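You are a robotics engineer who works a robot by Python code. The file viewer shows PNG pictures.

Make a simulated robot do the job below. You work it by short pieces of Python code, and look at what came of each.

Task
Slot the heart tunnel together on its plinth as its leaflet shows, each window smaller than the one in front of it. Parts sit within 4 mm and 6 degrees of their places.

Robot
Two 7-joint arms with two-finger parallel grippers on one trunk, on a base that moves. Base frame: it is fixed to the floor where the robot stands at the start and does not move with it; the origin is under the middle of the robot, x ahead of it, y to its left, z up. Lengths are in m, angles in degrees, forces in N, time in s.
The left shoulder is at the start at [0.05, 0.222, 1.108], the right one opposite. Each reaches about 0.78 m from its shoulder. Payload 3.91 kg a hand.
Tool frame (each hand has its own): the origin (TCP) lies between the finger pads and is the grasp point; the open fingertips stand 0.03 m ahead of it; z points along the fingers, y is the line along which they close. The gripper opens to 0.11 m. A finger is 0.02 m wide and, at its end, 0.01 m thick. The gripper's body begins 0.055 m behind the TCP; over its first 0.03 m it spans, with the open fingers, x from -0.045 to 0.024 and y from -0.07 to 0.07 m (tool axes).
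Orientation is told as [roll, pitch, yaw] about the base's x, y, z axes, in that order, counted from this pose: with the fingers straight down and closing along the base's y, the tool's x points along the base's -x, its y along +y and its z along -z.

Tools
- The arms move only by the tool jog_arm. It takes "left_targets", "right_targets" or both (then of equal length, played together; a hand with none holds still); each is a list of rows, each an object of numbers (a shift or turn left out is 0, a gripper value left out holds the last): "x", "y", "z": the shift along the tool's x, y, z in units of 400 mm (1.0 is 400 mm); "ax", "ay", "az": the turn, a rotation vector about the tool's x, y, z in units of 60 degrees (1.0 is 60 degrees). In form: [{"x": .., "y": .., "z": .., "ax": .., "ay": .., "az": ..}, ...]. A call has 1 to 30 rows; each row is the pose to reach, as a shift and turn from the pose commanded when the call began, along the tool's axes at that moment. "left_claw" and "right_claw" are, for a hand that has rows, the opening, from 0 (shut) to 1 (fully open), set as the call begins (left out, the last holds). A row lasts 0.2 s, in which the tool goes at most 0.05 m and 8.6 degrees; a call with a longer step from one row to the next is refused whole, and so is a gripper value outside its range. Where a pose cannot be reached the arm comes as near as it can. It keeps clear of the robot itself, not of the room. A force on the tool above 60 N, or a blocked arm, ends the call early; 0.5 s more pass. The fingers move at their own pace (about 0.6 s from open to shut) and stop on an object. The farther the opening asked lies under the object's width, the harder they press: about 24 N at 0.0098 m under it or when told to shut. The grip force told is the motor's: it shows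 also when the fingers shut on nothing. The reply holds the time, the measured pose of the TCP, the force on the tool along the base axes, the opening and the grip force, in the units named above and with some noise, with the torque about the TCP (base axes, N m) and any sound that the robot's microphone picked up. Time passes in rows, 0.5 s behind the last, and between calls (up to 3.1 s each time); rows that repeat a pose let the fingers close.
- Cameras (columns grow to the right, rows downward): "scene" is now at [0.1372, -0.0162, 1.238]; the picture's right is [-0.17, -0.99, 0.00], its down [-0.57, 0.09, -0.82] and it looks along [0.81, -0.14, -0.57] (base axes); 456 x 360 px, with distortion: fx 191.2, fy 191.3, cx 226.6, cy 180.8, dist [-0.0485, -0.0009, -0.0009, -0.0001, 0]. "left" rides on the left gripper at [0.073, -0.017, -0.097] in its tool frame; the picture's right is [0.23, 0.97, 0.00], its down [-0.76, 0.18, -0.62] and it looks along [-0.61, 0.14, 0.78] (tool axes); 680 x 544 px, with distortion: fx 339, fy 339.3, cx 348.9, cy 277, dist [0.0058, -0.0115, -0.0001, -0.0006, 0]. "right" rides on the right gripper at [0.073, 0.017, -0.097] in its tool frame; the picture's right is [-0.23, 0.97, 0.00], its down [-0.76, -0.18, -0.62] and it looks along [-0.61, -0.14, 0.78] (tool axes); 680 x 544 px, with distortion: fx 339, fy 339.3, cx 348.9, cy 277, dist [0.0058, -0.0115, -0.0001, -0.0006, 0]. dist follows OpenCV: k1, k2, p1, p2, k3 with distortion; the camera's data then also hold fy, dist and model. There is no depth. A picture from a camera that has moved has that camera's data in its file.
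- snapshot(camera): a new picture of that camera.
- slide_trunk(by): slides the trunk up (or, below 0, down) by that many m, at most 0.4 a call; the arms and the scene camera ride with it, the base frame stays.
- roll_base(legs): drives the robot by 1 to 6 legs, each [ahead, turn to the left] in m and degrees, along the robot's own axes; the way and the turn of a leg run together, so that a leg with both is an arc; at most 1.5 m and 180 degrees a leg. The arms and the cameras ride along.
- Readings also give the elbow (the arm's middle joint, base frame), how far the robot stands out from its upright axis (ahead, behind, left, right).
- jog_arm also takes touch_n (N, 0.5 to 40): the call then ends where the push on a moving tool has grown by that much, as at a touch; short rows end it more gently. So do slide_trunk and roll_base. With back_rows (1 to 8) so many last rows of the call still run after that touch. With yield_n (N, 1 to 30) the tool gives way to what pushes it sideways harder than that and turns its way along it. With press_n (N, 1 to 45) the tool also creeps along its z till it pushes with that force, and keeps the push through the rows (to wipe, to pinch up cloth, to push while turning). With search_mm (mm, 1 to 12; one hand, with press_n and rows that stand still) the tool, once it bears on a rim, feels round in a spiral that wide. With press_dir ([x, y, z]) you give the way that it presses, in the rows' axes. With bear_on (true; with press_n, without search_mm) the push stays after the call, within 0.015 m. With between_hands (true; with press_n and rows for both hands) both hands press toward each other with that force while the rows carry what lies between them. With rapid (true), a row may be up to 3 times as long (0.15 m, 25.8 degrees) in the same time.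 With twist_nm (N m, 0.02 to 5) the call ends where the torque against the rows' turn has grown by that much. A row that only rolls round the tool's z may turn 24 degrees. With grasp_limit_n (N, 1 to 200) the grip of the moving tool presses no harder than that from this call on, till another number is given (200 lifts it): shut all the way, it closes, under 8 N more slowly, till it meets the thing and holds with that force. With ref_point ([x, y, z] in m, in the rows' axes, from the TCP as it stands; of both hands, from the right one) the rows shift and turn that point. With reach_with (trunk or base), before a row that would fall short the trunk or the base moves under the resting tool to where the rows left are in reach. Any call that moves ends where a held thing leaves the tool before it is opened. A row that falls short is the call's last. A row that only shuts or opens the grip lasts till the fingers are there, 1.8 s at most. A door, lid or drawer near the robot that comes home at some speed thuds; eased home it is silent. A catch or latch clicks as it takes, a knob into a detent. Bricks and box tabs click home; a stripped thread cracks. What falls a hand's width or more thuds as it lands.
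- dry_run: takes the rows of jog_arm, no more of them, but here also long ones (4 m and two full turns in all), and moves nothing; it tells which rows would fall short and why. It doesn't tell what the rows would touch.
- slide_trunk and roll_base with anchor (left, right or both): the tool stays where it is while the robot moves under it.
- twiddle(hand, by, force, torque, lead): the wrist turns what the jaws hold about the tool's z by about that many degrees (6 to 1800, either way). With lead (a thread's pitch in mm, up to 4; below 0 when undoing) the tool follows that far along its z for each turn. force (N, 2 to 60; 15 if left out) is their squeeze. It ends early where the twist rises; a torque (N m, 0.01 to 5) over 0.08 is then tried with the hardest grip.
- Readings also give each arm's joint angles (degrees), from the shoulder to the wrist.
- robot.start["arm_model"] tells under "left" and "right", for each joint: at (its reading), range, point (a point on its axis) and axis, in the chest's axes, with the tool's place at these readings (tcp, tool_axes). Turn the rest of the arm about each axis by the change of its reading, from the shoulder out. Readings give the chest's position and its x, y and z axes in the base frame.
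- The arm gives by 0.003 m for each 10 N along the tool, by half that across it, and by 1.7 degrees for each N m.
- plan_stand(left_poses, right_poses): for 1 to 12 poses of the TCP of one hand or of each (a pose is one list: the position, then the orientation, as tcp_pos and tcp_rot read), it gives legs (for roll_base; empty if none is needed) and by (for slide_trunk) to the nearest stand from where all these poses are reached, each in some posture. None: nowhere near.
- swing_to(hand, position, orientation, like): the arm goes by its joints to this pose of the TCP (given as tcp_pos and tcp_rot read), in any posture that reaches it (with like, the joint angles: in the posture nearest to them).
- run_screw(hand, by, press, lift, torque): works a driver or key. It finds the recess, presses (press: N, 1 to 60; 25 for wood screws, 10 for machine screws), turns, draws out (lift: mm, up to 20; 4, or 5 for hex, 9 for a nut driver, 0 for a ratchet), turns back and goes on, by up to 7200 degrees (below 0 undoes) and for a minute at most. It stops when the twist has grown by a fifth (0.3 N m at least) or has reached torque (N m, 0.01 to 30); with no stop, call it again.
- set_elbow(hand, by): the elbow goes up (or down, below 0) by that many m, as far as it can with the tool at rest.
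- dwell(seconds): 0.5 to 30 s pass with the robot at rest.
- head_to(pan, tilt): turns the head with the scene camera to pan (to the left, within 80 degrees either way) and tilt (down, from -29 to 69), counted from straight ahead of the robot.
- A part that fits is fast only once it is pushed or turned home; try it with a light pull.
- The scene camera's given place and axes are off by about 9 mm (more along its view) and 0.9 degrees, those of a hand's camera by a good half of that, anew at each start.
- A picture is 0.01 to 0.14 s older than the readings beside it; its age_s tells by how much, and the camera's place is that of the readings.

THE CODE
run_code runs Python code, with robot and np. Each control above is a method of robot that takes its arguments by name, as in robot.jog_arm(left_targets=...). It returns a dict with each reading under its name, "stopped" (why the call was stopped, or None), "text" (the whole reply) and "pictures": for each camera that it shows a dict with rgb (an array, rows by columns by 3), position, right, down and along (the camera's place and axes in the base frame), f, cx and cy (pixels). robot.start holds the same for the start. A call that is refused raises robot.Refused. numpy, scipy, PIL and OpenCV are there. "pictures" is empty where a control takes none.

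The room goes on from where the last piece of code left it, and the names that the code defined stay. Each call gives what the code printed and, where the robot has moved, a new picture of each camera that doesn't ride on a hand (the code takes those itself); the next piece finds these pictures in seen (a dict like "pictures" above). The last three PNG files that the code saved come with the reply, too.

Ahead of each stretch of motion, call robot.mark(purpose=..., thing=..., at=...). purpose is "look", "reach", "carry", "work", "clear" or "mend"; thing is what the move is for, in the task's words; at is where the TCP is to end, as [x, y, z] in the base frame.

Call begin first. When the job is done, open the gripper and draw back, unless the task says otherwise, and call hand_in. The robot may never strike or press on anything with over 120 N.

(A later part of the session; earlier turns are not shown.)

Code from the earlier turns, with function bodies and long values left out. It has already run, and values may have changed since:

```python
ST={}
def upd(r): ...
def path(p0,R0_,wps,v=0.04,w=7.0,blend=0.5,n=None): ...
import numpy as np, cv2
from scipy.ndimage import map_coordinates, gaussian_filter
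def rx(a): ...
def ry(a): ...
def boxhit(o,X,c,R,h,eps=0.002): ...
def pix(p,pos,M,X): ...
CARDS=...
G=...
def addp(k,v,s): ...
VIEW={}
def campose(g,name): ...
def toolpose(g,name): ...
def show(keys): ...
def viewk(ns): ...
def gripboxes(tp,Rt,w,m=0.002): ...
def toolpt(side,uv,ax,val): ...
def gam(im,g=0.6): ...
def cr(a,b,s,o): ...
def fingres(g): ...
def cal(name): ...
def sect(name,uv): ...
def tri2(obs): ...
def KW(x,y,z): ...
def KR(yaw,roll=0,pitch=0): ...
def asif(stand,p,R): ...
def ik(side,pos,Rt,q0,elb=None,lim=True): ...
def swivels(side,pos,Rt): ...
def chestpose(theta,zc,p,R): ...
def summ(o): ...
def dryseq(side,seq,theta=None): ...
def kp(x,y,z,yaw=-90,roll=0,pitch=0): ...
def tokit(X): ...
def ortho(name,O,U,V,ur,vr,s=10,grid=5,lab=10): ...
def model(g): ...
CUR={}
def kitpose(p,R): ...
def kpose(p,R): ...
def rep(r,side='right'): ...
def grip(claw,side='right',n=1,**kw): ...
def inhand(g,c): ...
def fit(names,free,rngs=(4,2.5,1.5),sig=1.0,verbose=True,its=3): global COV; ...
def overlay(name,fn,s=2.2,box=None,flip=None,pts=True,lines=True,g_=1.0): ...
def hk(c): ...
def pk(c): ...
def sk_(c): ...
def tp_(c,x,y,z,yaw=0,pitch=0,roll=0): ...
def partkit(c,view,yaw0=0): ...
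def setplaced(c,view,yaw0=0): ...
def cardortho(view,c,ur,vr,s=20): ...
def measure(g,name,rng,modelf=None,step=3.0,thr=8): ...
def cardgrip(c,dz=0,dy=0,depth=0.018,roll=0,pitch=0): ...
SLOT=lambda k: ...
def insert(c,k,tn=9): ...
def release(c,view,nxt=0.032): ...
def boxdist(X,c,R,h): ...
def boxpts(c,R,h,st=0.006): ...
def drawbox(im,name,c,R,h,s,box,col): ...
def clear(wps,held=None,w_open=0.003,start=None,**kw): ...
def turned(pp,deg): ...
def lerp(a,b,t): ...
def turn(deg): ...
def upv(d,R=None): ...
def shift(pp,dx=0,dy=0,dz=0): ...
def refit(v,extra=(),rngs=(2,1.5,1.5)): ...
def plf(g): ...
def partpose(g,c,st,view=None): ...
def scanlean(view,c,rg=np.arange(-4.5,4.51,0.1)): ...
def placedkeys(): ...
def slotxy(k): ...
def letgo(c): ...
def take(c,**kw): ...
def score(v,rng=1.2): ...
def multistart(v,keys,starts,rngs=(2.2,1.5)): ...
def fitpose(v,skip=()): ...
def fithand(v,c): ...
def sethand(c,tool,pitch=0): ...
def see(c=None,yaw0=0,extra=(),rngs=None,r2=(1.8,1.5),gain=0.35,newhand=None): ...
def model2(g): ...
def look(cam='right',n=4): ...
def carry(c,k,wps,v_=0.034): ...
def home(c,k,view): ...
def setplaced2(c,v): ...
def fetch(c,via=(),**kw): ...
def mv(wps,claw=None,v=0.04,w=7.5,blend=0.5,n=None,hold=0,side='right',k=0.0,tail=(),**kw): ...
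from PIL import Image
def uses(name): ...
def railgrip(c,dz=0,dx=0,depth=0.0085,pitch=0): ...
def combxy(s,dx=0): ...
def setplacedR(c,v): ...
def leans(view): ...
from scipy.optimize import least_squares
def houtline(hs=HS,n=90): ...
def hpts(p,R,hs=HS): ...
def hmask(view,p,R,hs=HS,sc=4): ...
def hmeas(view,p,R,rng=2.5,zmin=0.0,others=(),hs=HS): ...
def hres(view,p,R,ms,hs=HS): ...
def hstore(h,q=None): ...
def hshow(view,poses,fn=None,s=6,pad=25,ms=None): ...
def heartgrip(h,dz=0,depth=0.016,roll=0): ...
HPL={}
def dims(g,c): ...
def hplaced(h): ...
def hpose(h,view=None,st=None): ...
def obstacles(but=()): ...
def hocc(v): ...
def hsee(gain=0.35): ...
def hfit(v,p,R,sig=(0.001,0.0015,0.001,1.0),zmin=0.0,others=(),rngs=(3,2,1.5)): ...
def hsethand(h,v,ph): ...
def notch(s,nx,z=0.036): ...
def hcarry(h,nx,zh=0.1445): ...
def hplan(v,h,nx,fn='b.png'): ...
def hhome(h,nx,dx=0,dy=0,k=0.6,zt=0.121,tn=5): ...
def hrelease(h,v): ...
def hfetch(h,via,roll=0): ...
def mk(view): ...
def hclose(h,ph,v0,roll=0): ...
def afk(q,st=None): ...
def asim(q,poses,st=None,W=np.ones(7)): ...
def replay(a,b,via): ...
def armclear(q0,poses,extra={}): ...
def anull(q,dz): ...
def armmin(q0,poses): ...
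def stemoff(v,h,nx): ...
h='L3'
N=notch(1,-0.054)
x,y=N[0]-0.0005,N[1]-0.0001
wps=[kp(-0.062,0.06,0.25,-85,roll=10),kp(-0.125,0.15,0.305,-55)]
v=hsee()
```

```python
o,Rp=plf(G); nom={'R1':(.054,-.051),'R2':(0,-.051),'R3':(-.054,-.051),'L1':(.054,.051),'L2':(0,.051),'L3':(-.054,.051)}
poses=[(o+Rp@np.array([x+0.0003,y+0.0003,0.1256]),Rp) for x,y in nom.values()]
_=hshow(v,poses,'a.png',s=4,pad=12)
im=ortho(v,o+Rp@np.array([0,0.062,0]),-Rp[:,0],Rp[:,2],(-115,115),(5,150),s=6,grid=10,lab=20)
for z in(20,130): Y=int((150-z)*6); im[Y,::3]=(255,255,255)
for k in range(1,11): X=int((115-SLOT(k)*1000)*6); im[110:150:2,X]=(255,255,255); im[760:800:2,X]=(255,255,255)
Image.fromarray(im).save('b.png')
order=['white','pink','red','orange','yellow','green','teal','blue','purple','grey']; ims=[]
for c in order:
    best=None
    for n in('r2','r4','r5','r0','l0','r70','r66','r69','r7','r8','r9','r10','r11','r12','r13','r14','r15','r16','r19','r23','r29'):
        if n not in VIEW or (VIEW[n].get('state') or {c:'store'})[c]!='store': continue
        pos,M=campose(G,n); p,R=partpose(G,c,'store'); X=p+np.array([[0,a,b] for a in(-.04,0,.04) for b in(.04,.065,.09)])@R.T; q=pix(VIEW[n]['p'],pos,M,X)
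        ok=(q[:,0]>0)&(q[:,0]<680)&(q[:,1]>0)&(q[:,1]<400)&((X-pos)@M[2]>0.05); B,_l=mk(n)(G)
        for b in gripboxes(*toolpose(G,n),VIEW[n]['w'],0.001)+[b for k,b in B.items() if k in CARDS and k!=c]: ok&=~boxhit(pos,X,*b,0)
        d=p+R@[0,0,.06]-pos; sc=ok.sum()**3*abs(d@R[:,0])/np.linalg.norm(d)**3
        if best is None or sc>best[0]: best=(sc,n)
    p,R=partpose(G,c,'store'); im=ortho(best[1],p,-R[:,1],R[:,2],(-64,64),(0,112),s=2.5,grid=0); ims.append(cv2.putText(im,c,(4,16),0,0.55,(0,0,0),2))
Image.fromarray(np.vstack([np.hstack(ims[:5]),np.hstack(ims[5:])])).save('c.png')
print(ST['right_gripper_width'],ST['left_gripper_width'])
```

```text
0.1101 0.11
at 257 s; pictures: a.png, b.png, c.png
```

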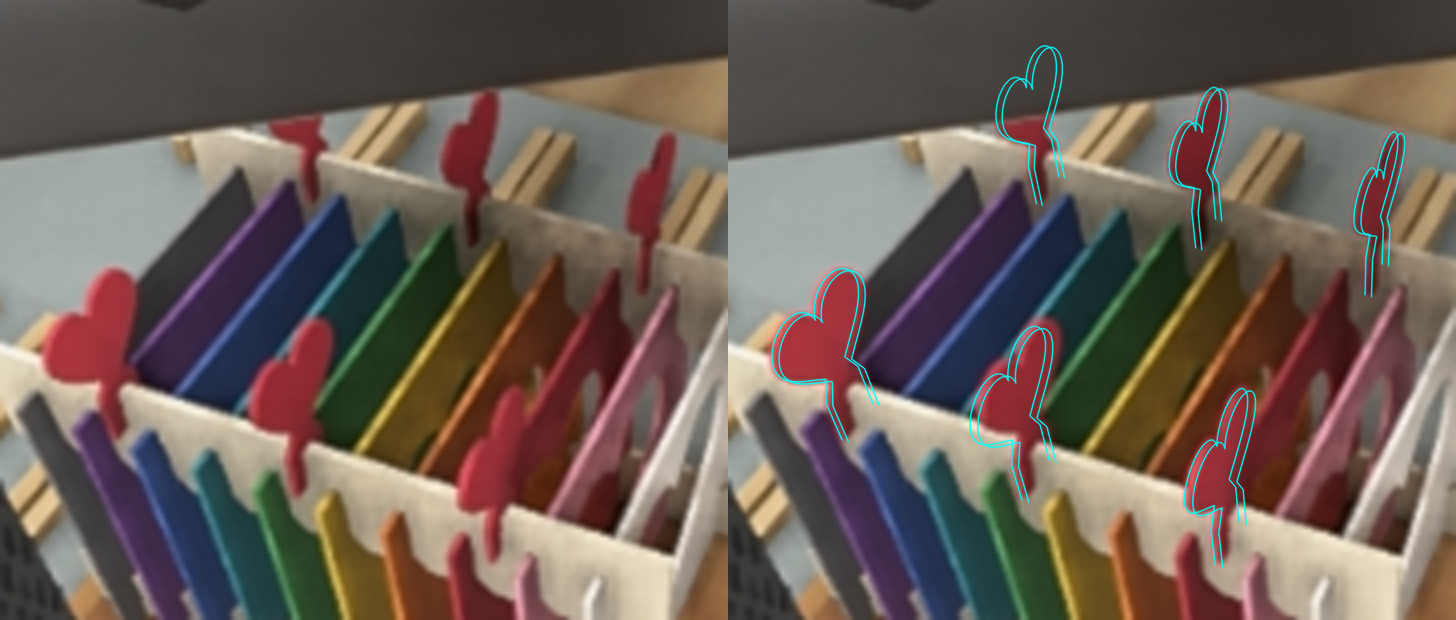

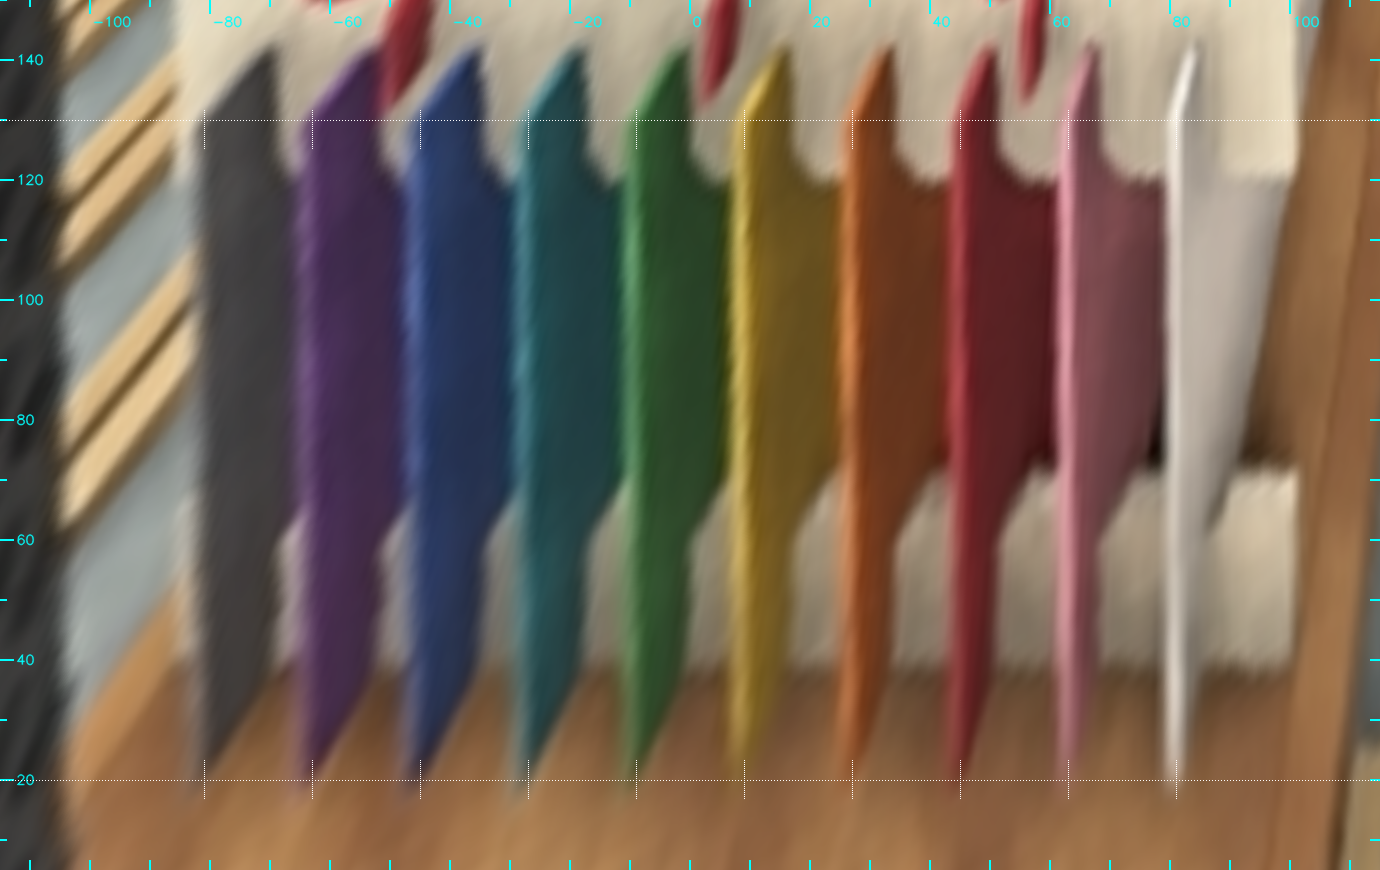

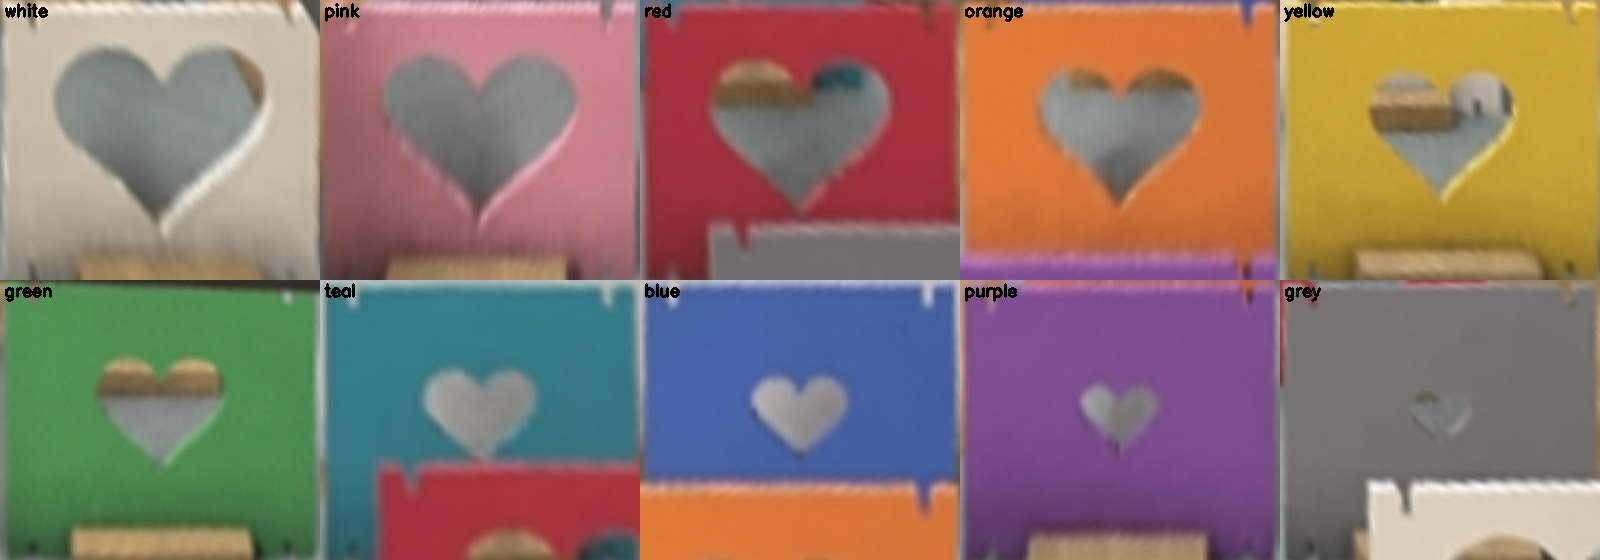

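```python
def hnom(h,a=0,b=0,d=(0,0,0)):
    o,Rp=plf(G); x,y=nom[h]; R=Rp@rx(a)@ry(b); piv=np.array([0,0,0.007]); return o+Rp@(np.array([x+0.0003,y+0.0003,0.1256])+piv+np.array(d))-R@piv,R
def redness(view):
    im=VIEW[view]['p']['rgb'].astype(float); return np.clip(((im[...,0]-np.maximum(im[...,1],im[...,2]))/(im[...,0]+10)-0.25)/0.25,0,1)
ims=[]
for n,hh in(('r106','L2'),('r109','L2'),('r111','L2'),('r112','L2'),('r111','L1'),('r112','L3')):
    im=hshow(n,[hnom(hh)],None,s=6,pad=10); im=im[:,im.shape[1]//2:]; ims.append(cv2.copyMakeBorder(im,0,max(0,760-im.shape[0]),0,6,0)[:760])
Image.fromarray(np.hstack(ims)).save('a.png')
sc=robot.snapshot(camera='scene')['pictures']['scene']; vs=look('scene',8) if False else None
acc=np.mean([robot.snapshot(camera='scene')['pictures']['scene']['rgb'].astype(float) for i in range(8)],0).astype(np.uint8)
Image.fromarray(cv2.resize(acc[135:245,225:325],None,fx=9,fy=9,interpolation=cv2.INTER_CUBIC)).save('b.png')
```

```text
at 257 s; pictures: b.png
```

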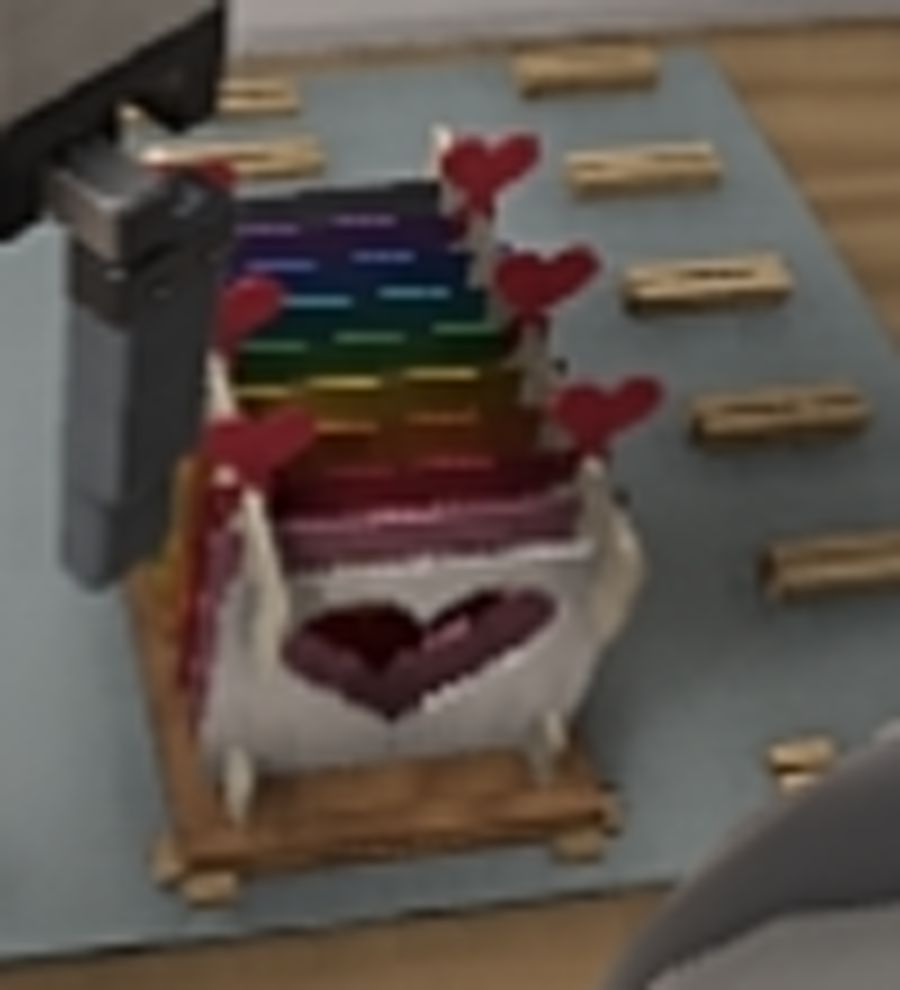

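```python
print([i.shape for i in ims])
ims2=[]
for n,hh in(('r106','L2'),('r109','L2'),('r111','L2'),('r112','L2')):
    im=hshow(n,[hnom(hh)],None,s=6,pad=10); im=np.ascontiguousarray(im[:,im.shape[1]//2:]); pad=np.zeros((760,im.shape[1]+6,3),np.uint8); pad[:min(760,im.shape[0]),:im.shape[1]]=im[:760]; ims2.append(pad)
out=np.hstack(ims2); print(out.shape,out.dtype); Image.fromarray(out).save('d.png')
```

```text
[(760, 252, 3), (760, 312, 3), (760, 348, 3), (760, 252, 3), (760, 606, 3), (760, 234, 3)]
(760, 1164, 3) uint8
at 257 s; pictures: d.png
```

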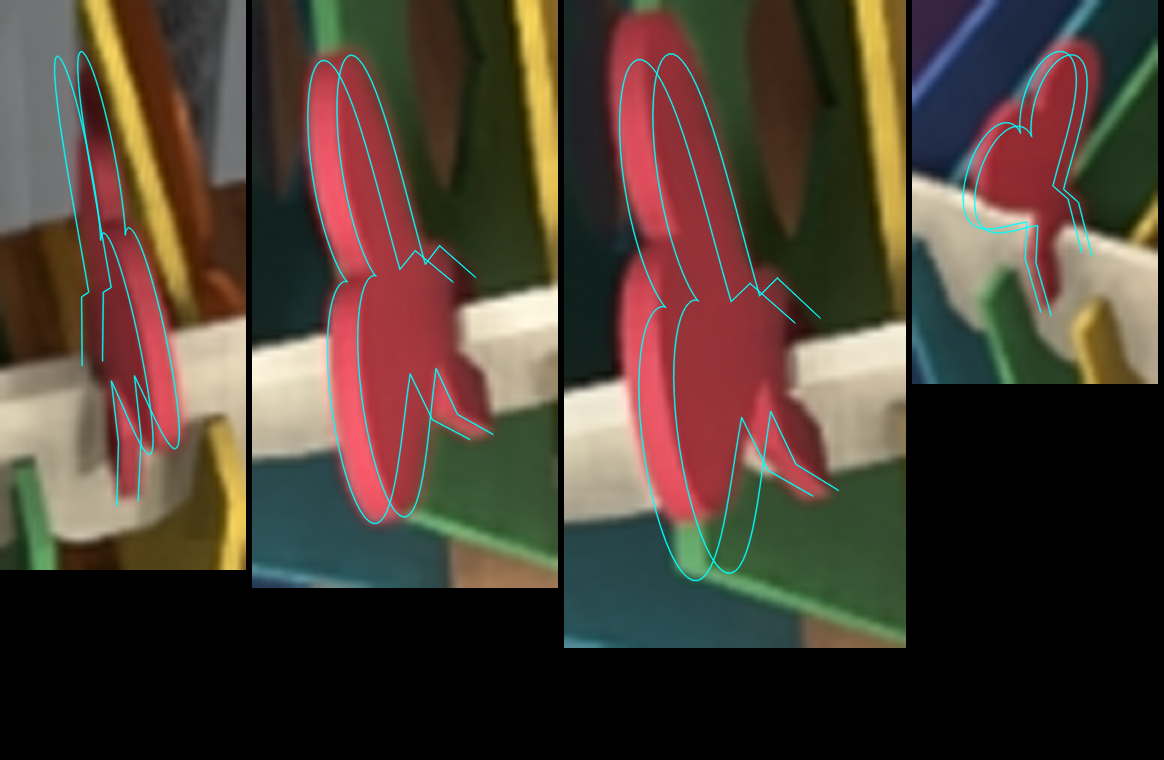

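```python
from scipy.optimize import minimize
def hfit2(view,h,dx0=0.0,verbose=True,thr=10):
    """tilts about the seat (a: sideways, b: fore and aft), from colour edges round the heart"""
    vw=VIEW[view]; best=None
    oth=[hnom(k) for k in nom if k!=h]
    def meas(p,R,rng):
        pic=vw['p']; pos,M=campose(G,view); (A,B),o=hpts(p,R); tg=np.gradient(o,axis=0); tg/=np.linalg.norm(tg,axis=1)[:,None]+1e-12
        nrm=np.c_[0*tg[:,0],-tg[:,1],tg[:,0]]@R.T; near=(pos-p)@R[:,0]>0; useA=(np.sum((pos-A)*nrm,1)>0)!=near; X=np.where(useA[:,None],A,B)
        uv=pix(pic,pos,M,X); t2=pix(pic,pos,M,X+1e-4*np.c_[0*tg[:,0],tg]@R.T)-uv; t2/=np.linalg.norm(t2,axis=1)[:,None]+1e-12; n2=np.c_[-t2[:,1],t2[:,0]]
        H_,W_=pic['rgb'].shape[:2]; m=hmask(view,p,R); g=lambda q: m[np.clip(((q[:,1]+.5)*4).astype(int),0,H_*4-1),np.clip(((q[:,0]+.5)*4).astype(int),0,W_*4-1)]
        ok=(o[:,1]>0.02)&np.r_[True,np.linalg.norm(np.diff(o,axis=0),axis=1)>0.0004]&(g(uv+1.2*n2)!=g(uv-1.2*n2))&(uv[:,0]>6)&(uv[:,0]<W_-7)&(uv[:,1]>6)&(uv[:,1]<H_-7)
        if vw['cam']!='scene':
            for b in gripboxes(*toolpose(G,view),vw['w'],0.001): ok&=~boxhit(pos,X,*b,0)
        idx=np.where(ok)[0]
        if len(idx)<5: return None
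        no=n2[idx]*np.where(g(uv+1.2*n2)>0,-1,1)[idx][:,None]; ds=np.arange(-rng,rng+.01,0.1); im=pic['rgb'].astype(float); ch=cv2.GaussianBlur(im[...,0]-im[...,1],(0,0),0.5)
        Q=uv[idx][:,None]+ds[None,:,None]*no[:,None]; sm=lambda Q: map_coordinates(ch,[Q[...,1],Q[...,0]],order=3,prefilter=False)
        gr=sm(Q-0.5*no[:,None])-sm(Q+0.5*no[:,None]); j=np.argmax(gr,1); good=(gr.max(1)>thr)&(j>0)&(j<len(ds)-1)
        return idx[good],useA[idx][good],(uv[idx]+ds[j][:,None]*no)[good],no[good]
    ps=lambda z: hnom(h,z[0],z[1],(dx0+z[2]*0.0004,z[3]*0.0003,abs(np.radians(z[0]))*0.0015+z[4]*0.0003))
    for a0 in(-6,-3,0,3,6):
        z=np.array([a0,0,0,0,0.])
        for rng in(2.5,1.5,1.5):
            ms=meas(*ps(z),rng)
            if ms is None or len(ms[0])<5: break
            s=least_squares(lambda z:np.r_[hres(view,*ps(z),ms)/0.5,z[0]/10,z[1]/3,z[2:]],z,loss='soft_l1'); z=s.x
        else:
            r=hres(view,*ps(z),ms); sc=np.sum(np.exp(-r**2/0.5))
            if best is None or sc>best[0]: best=(sc,z,len(r),np.sqrt(np.diag(np.linalg.inv(s.jac.T@s.jac))))
    if best is None: print(view,h,'not seen'); return None
    print(view,h,'side tilt %.1f(%.1f) fore %.1f(%.1f)'%(best[1][0],best[3][0],best[1][1],best[3][1]),'shift',best[1][2:].round(1),'score %.0f/%d'%(best[0],best[2])); return ps(best[1])
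for n,hh in(('r109','L2'),('r110','L2'),('r111','L2'),('r109','L1'),('r111','L1')): hfit2(n,hh,dx0=0.0005*(n=='r111'))
ps_=[hfit2('r112',hh) for hh in nom]
_=hshow('r112',[p for p in ps_ if p is not None],'e.png',s=4,pad=12)
```

```text
r109 L2 side tilt -0.1(0.6) fore 0.3(0.2) shift [-0.4 -0.6  0.2] score 72/76
r110 L2 side tilt 6.2(0.6) fore -0.2(0.2) shift [-0.3 -1.2 -0.1] score 68/73
r111 L2 side tilt 5.3(0.6) fore 0.2(0.2) shift [-0.3 -2.9  0.1] score 68/74
r109 L1 side tilt -0.5(0.3) fore 0.5(0.3) shift [-1.5  0.8  2.9] score 72/78
r111 L1 side tilt -0.7(0.3) fore 0.3(0.3) shift [-1.5  0.7  2.8] score 75/78
r112 R1 side tilt 0.3(0.9) fore 0.6(1.3) shift [ 0.2  0.3 -0.2] score 19/20
r112 R2 side tilt 0.9(1.2) fore -0.5(0.7) shift [ 1.2  0.9 -2.1] score 58/69
r112 R3 side tilt 0.7(1.0) fore -0.8(0.6) shift [ 1.1  0.4 -0.8] score 60/67
r112 L1 side tilt 0.2(0.5) fore 1.2(0.6) shift [-0.2  0.2 -0.4] score 70/72
r112 L2 side tilt 7.8(0.6) fore 0.9(0.5) shift [-0.2 -0.2  0. ] score 66/70
r112 L3 side tilt 0.9(0.7) fore 0.4(0.7) shift [ 0.6 -0.2 -0.1] score 48/55
at 257 s; pictures: e.png
```

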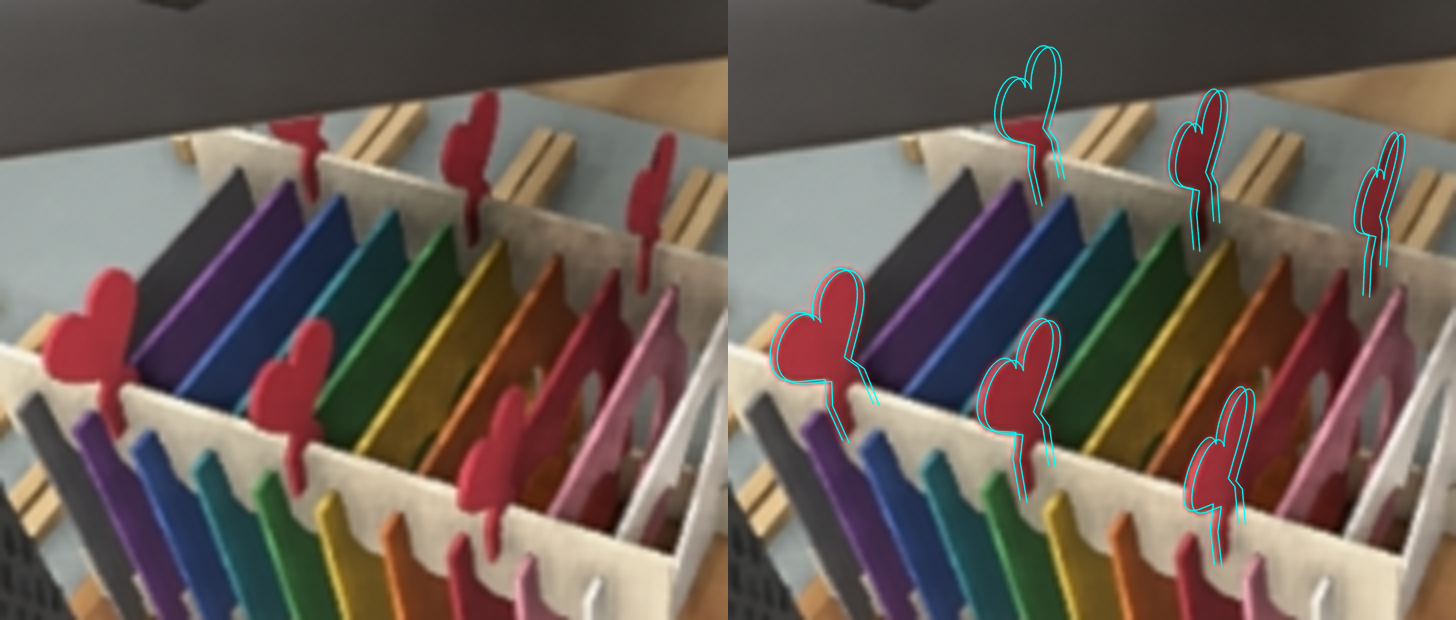

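```python
addp('rail4.px',0.0002,0.0006); addp('rail3.px',0.0003,0.0006)
for k in nom: HPL[k]=[nom[k][0]+0.0003,nom[k][1]+0.0003,0.1256,0]
HPL['L2']=[0.0003,0.0513+0.0009,0.1258,7.0]
N=notch(1,0.0); print(N*1000)
wps=[kp(-0.012,0.06,0.25,-10),kp(N[0],N[1],0.222,0.15),kp(N[0],N[1],0.183,0.15)]
clear(wps,w_open=0.058,v=0.03,w=8,blend=0.5); assert armmin(ST['right_joint angles'],path(*CUR['right'],wps,0.03,8,0.5,None))>0.035
robot.mark(purpose="mend",thing="heart peg",at=wps[-1][0].tolist())
r=mv(wps,claw=0.53,v=0.03,w=8,blend=0.5,hold=1)
v=hsee(); overlay(v,'a.png',lines=False,pts=False); p2=hfit2(v,'L2'); _=hshow(v,[p2,hnom('L2')],'b.png',s=4,pad=40)
```

```text
[  0.2347  51.2725 140.7872]
10 rows; near: {'fing-L2': (7.3, 8), 'fing-green': (22.7, 9), 'fing-yellow': (22.9, 9)}
arm room 0.132 end q [  70.   81.  -76.  123.  -96.   87. -104.]
t 259.9 stop None kit [  0.41  53.67 180.48] [-0.2  -0.1   0.09] F [-0.5 -0.8  0.1] T [-0.   -0.01 -0.04] w 0.0587 g 0.1 q [67.2, 80.7, -73.6, 122.8, -96.5, 87.0, -103.6] elb [-0.09 -0.22  0.39] chest 1.2375
r113 709 2085 tool (array([  0.01,  53.06, 181.68]), array([-0.14, -0.11,  0.01])) first [  0.03  52.85 181.68] off cmd [-0.22  1.78 -1.32] [-0.14 -0.11 -0.14] viewfix [-0.0015  0.0003 -0.0001]
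rail3.px=0.54(0.10)  rail4.px=0.19(0.60)
tops {'pink': 0.55, 'purple': 1.45, 'orange': 0.59, 'blue': 1.23, 'yellow': 0.81, 'white': 0.46, 'red': 0.64}
r113 L2 side tilt 5.8(0.4) fore 1.2(0.4) shift [-1.6 -0.8  2.7] score 68/79
at 260 s; pictures: scene, a.png, b.png
```

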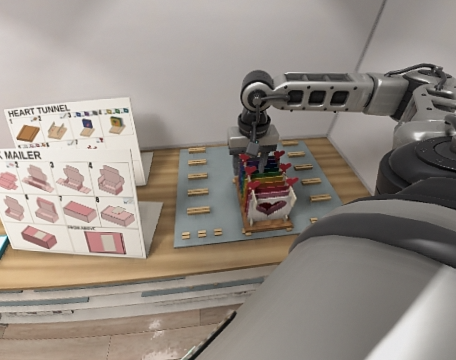

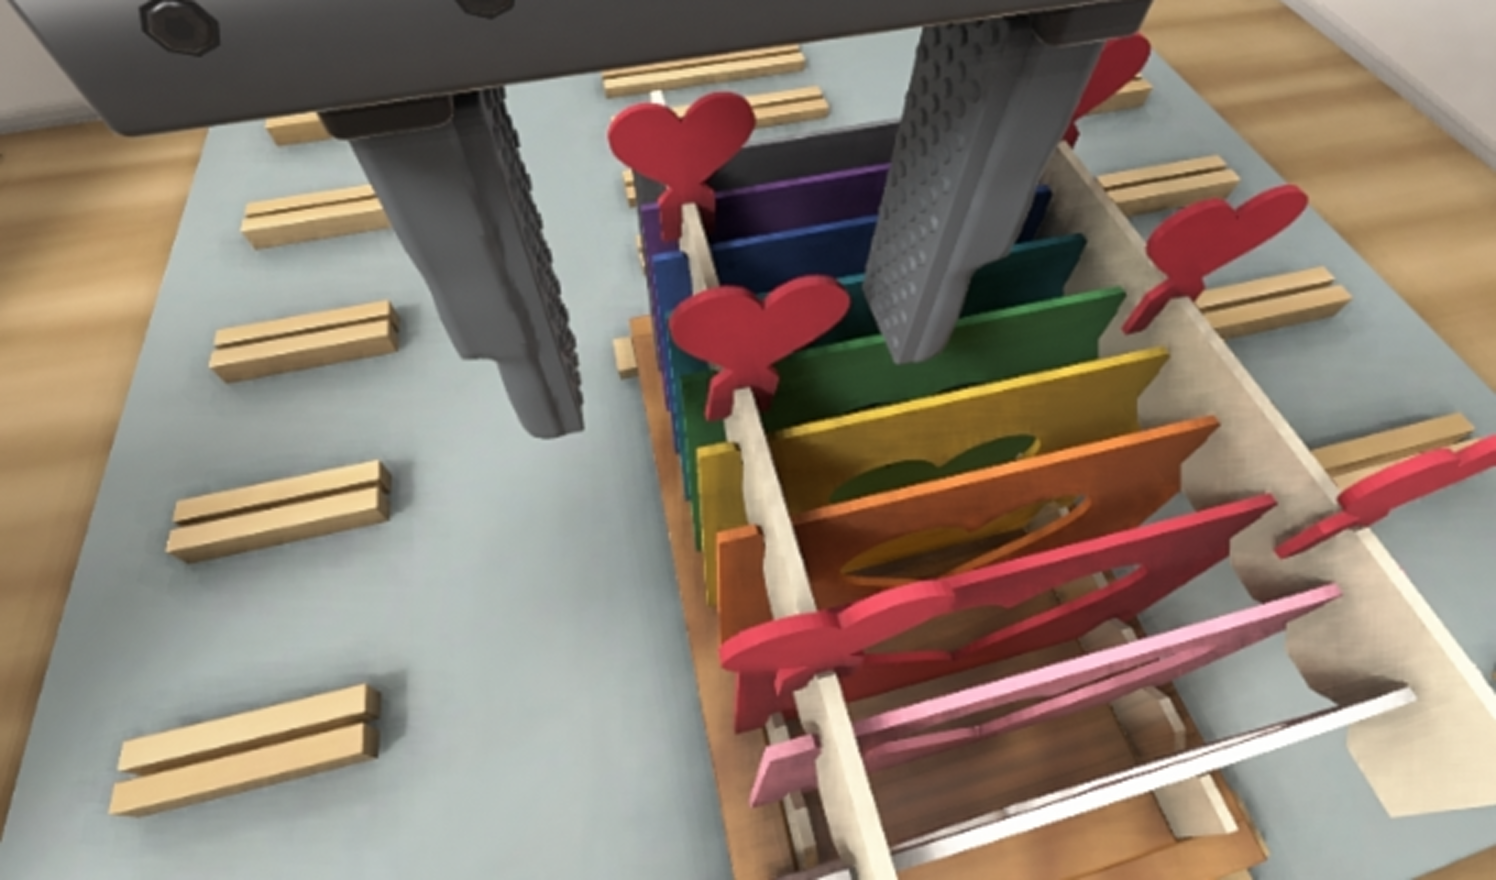

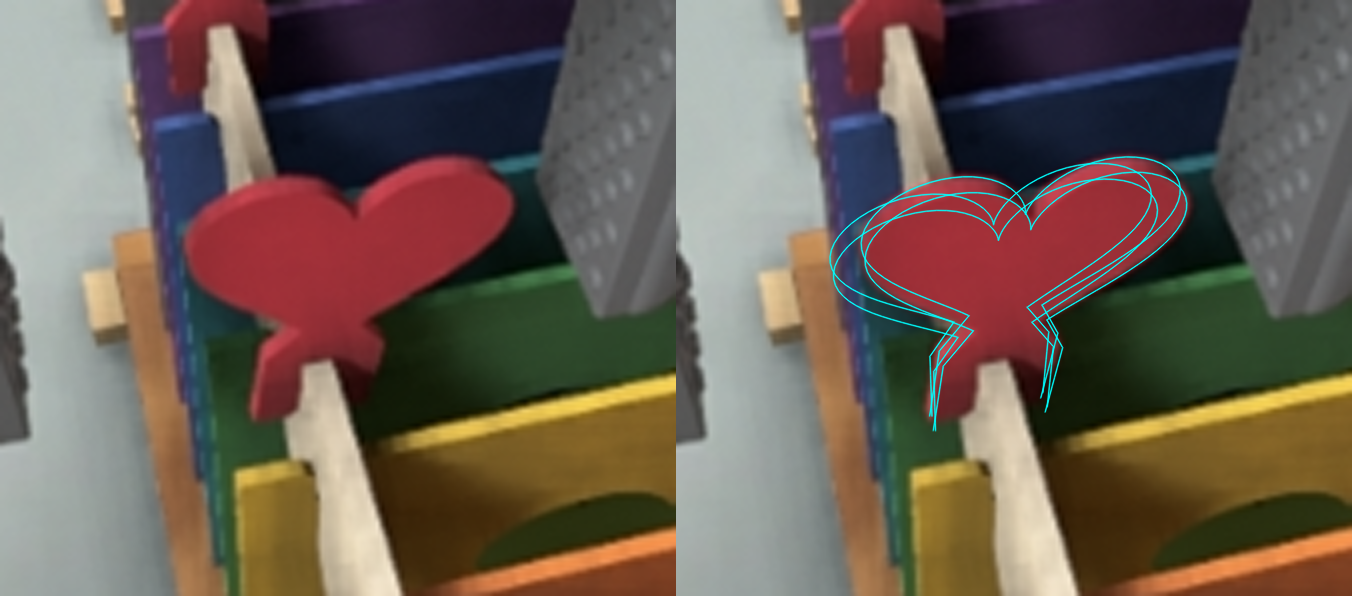

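```python
r=mv([kp(N[0],N[1]+0.0002,0.182,0.15)],claw=0.33,n=2,hold=4,k=0.7,grasp_limit_n=2)
v=hsee(); p2=hfit2(v,'L2'); _=hshow(v,[hnom('L2')],'b.png',s=4,pad=40)
```

```text
t 261.5 stop None kit [  0.74  52.15 183.08] [0.2  0.2  0.39] F [-0.3  0.9  0.7] T [ 0.02  0.01 -0.02] w 0.0369 g 0.0 q [67.2, 81.2, -73.4, 122.6, -95.9, 86.6, -104.6] elb [-0.09 -0.22  0.39] chest 1.2374
r114 545 2106 tool (array([  0.65,  51.86, 182.87]), array([0.28, 0.15, 0.33])) first [  0.68  51.68 182.83] off cmd [0.32 1.2  0.27] [0.22 0.1  0.11] viewfix [-0.0009 -0.0014  0.0008]
rail3.px=0.49(0.10)  rail4.px=0.19(0.60)
tops {'pink': 0.53, 'orange': 0.59, 'yellow': 0.81, 'white': 0.44, 'red': 0.62}
r114 L2 side tilt -0.7(0.4) fore 1.3(0.3) shift [-0.3 -0.6 -0.1] score 53/61
at 262 s; pictures: scene, b.png
```

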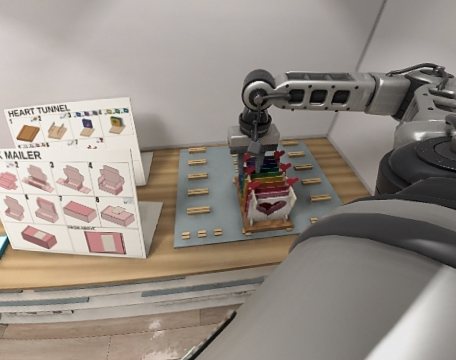

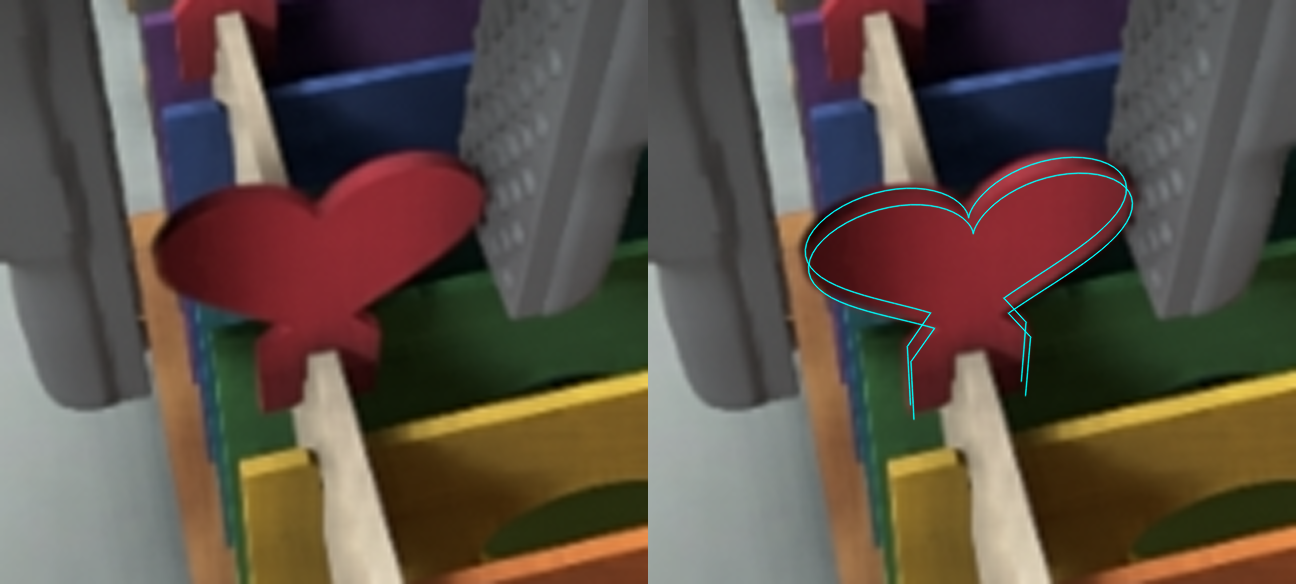

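```python
HPL['L2']=[0.0003,0.0513,0.1256,0]
wps=[upv(0.05),kp(-0.10,0.135,0.325,-46)]
clear(wps,w_open=0.11,v=0.034,w=8,blend=0.5); assert armmin(ST['right_joint angles'],path(*CUR['right'],wps,0.034,8,0.5,None))>0.035
robot.mark(purpose="clear",thing="heart tunnel",at=wps[-1][0].tolist())
r=upd(robot.jog_arm(right_targets=[{}],right_claw=0.65,grasp_limit_n=200)); rep(r)
r=mv(wps,claw=1.0,v=0.034,w=8,blend=0.5)
v=hsee(); overlay(v,'a.png',lines=False,pts=False); ps_=[hfit2(v,hh) for hh in nom]; _=hshow(v,[hnom(hh) for hh in nom],'b.png',s=4,pad=12)
fit([v],pk('rail3')+pk('rail4'),rngs=(2,1.5),verbose=False); show(pk('rail3')); show(pk('rail4'))
```

```text
9 rows; near: {'fing-R2': (16.2, 0), 'fing-green': (23.9, 0), 'fing-yellow': (24.2, 0)}
arm room 0.131 end q [ 89.  59. -64. 132. -73. 109. -24.]
t 262.2 stop None kit [  0.64  52.05 183.08] [0.2  0.2  0.39] F [-0.4 -0.5  0. ] T [-0.01  0.01 -0.01] w 0.0716 g 0.1 q [67.2, 81.2, -73.4, 122.6, -95.9, 86.6, -104.6] elb [-0.09 -0.22  0.39] chest 1.2374
t 264.5 stop None kit [-99.45 135.8  325.58] [ -0.07  -0.21 -46.11] F [-0.4 -0.6 -0.5] T [-0.02  0.02 -0.01] w 0.1097 g 0.1 q [94.9, 59.7, -69.0, 131.1, -71.1, 107.1, -24.6] elb [-0.03 -0.13  0.42] chest 1.2298
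r115 765 1233 tool (array([-100.62,  135.89,  325.41]), array([ -0.06,  -0.21, -46.19])) first [-100.1   135.77  325.83] off cmd [-0.62  0.89  0.41] [-0.06 -0.21 -0.19] viewfix [-0.0011 -0.0006  0.0004]
rail3.px=0.47(0.36)  rail4.px=0.34(0.35)
tops {'pink': 0.79, 'yellow': 0.98}
r115 R1 side tilt -0.4(0.8) fore -0.6(0.8) shift [ 2.2  0.1 -0. ] score 60/70
r115 R2 side tilt 0.0(0.8) fore -0.8(0.7) shift [ 1.7  0.3 -0.4] score 59/69
r115 R3 side tilt 0.0(0.9) fore -0.4(0.6) shift [ 0.9  0.2 -0.4] score 57/66
r115 L1 side tilt -0.5(0.6) fore 0.6(0.6) shift [ 0.2 -0.  -0.1] score 70/75
r115 L2 side tilt 0.1(0.7) fore 1.6(0.6) shift [-0.7 -0.8  0.2] score 67/73
r115 L3 side tilt 1.0(0.7) fore 0.5(0.6) shift [ 0.4 -0.1 -0.2] score 44/52
rail3.px=0.46(0.36)  rail3.py=-50.46(0.43)  rail3.pz=104.66(0.62)  rail3.prx=0.13(0.24)  rail3.pry=0.13(0.80)  rail3.prz=-0.03(0.22)
rail4.px=0.35(0.37)  rail4.py=51.66(0.36)  rail4.pz=104.97(0.73)  rail4.prx=0.29(0.26)  rail4.pry=-0.34(0.59)  rail4.prz=0.05(0.17)
at 264 s; pictures: scene, a.png, b.png
```

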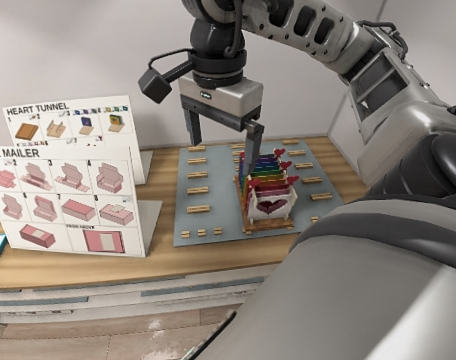

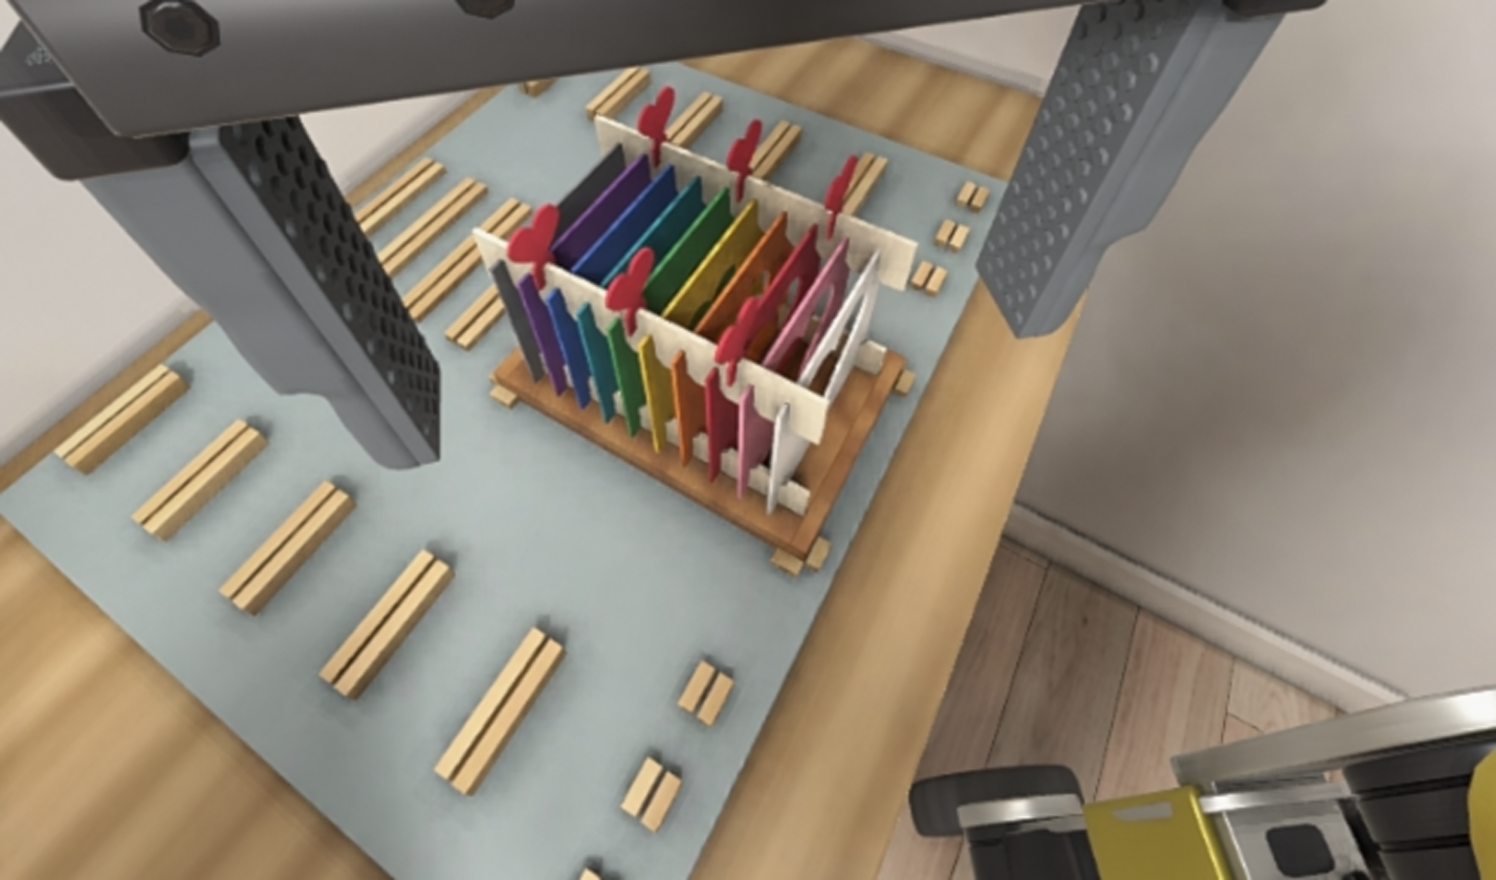

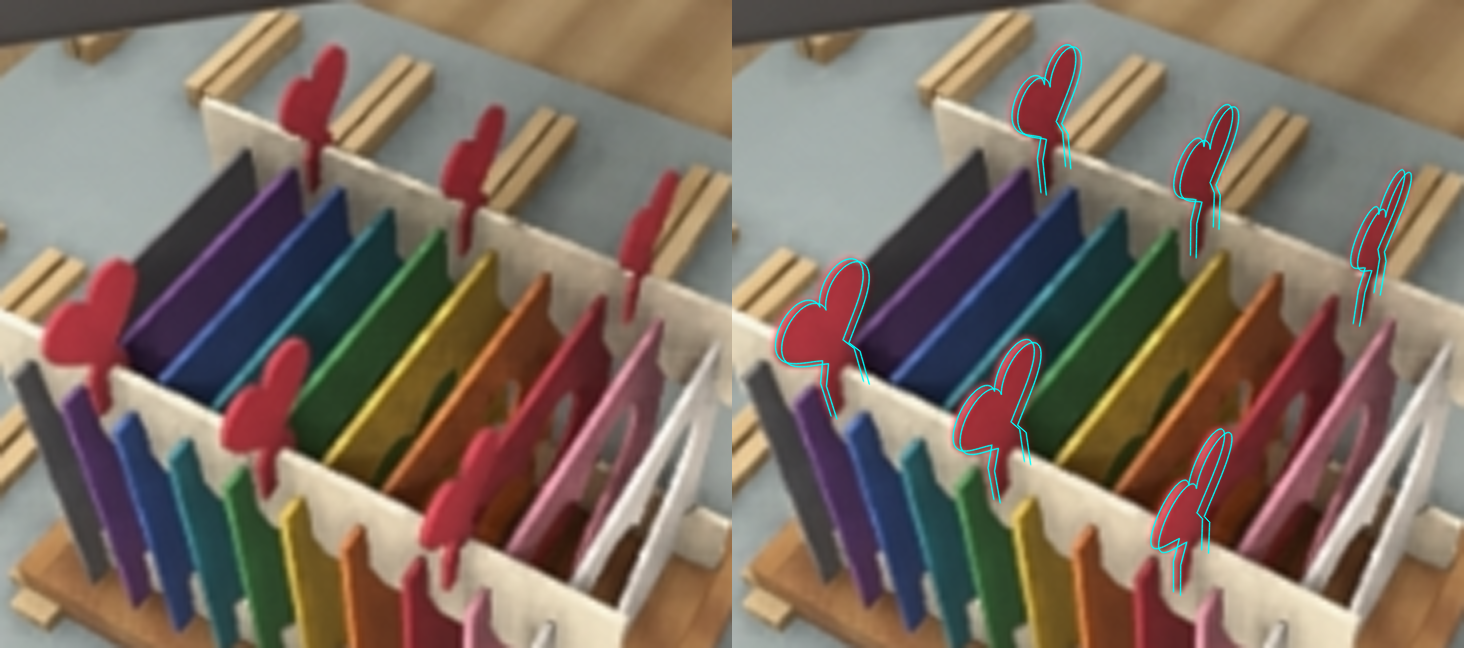

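Request:
hand_in()

```text
Handed in.
```

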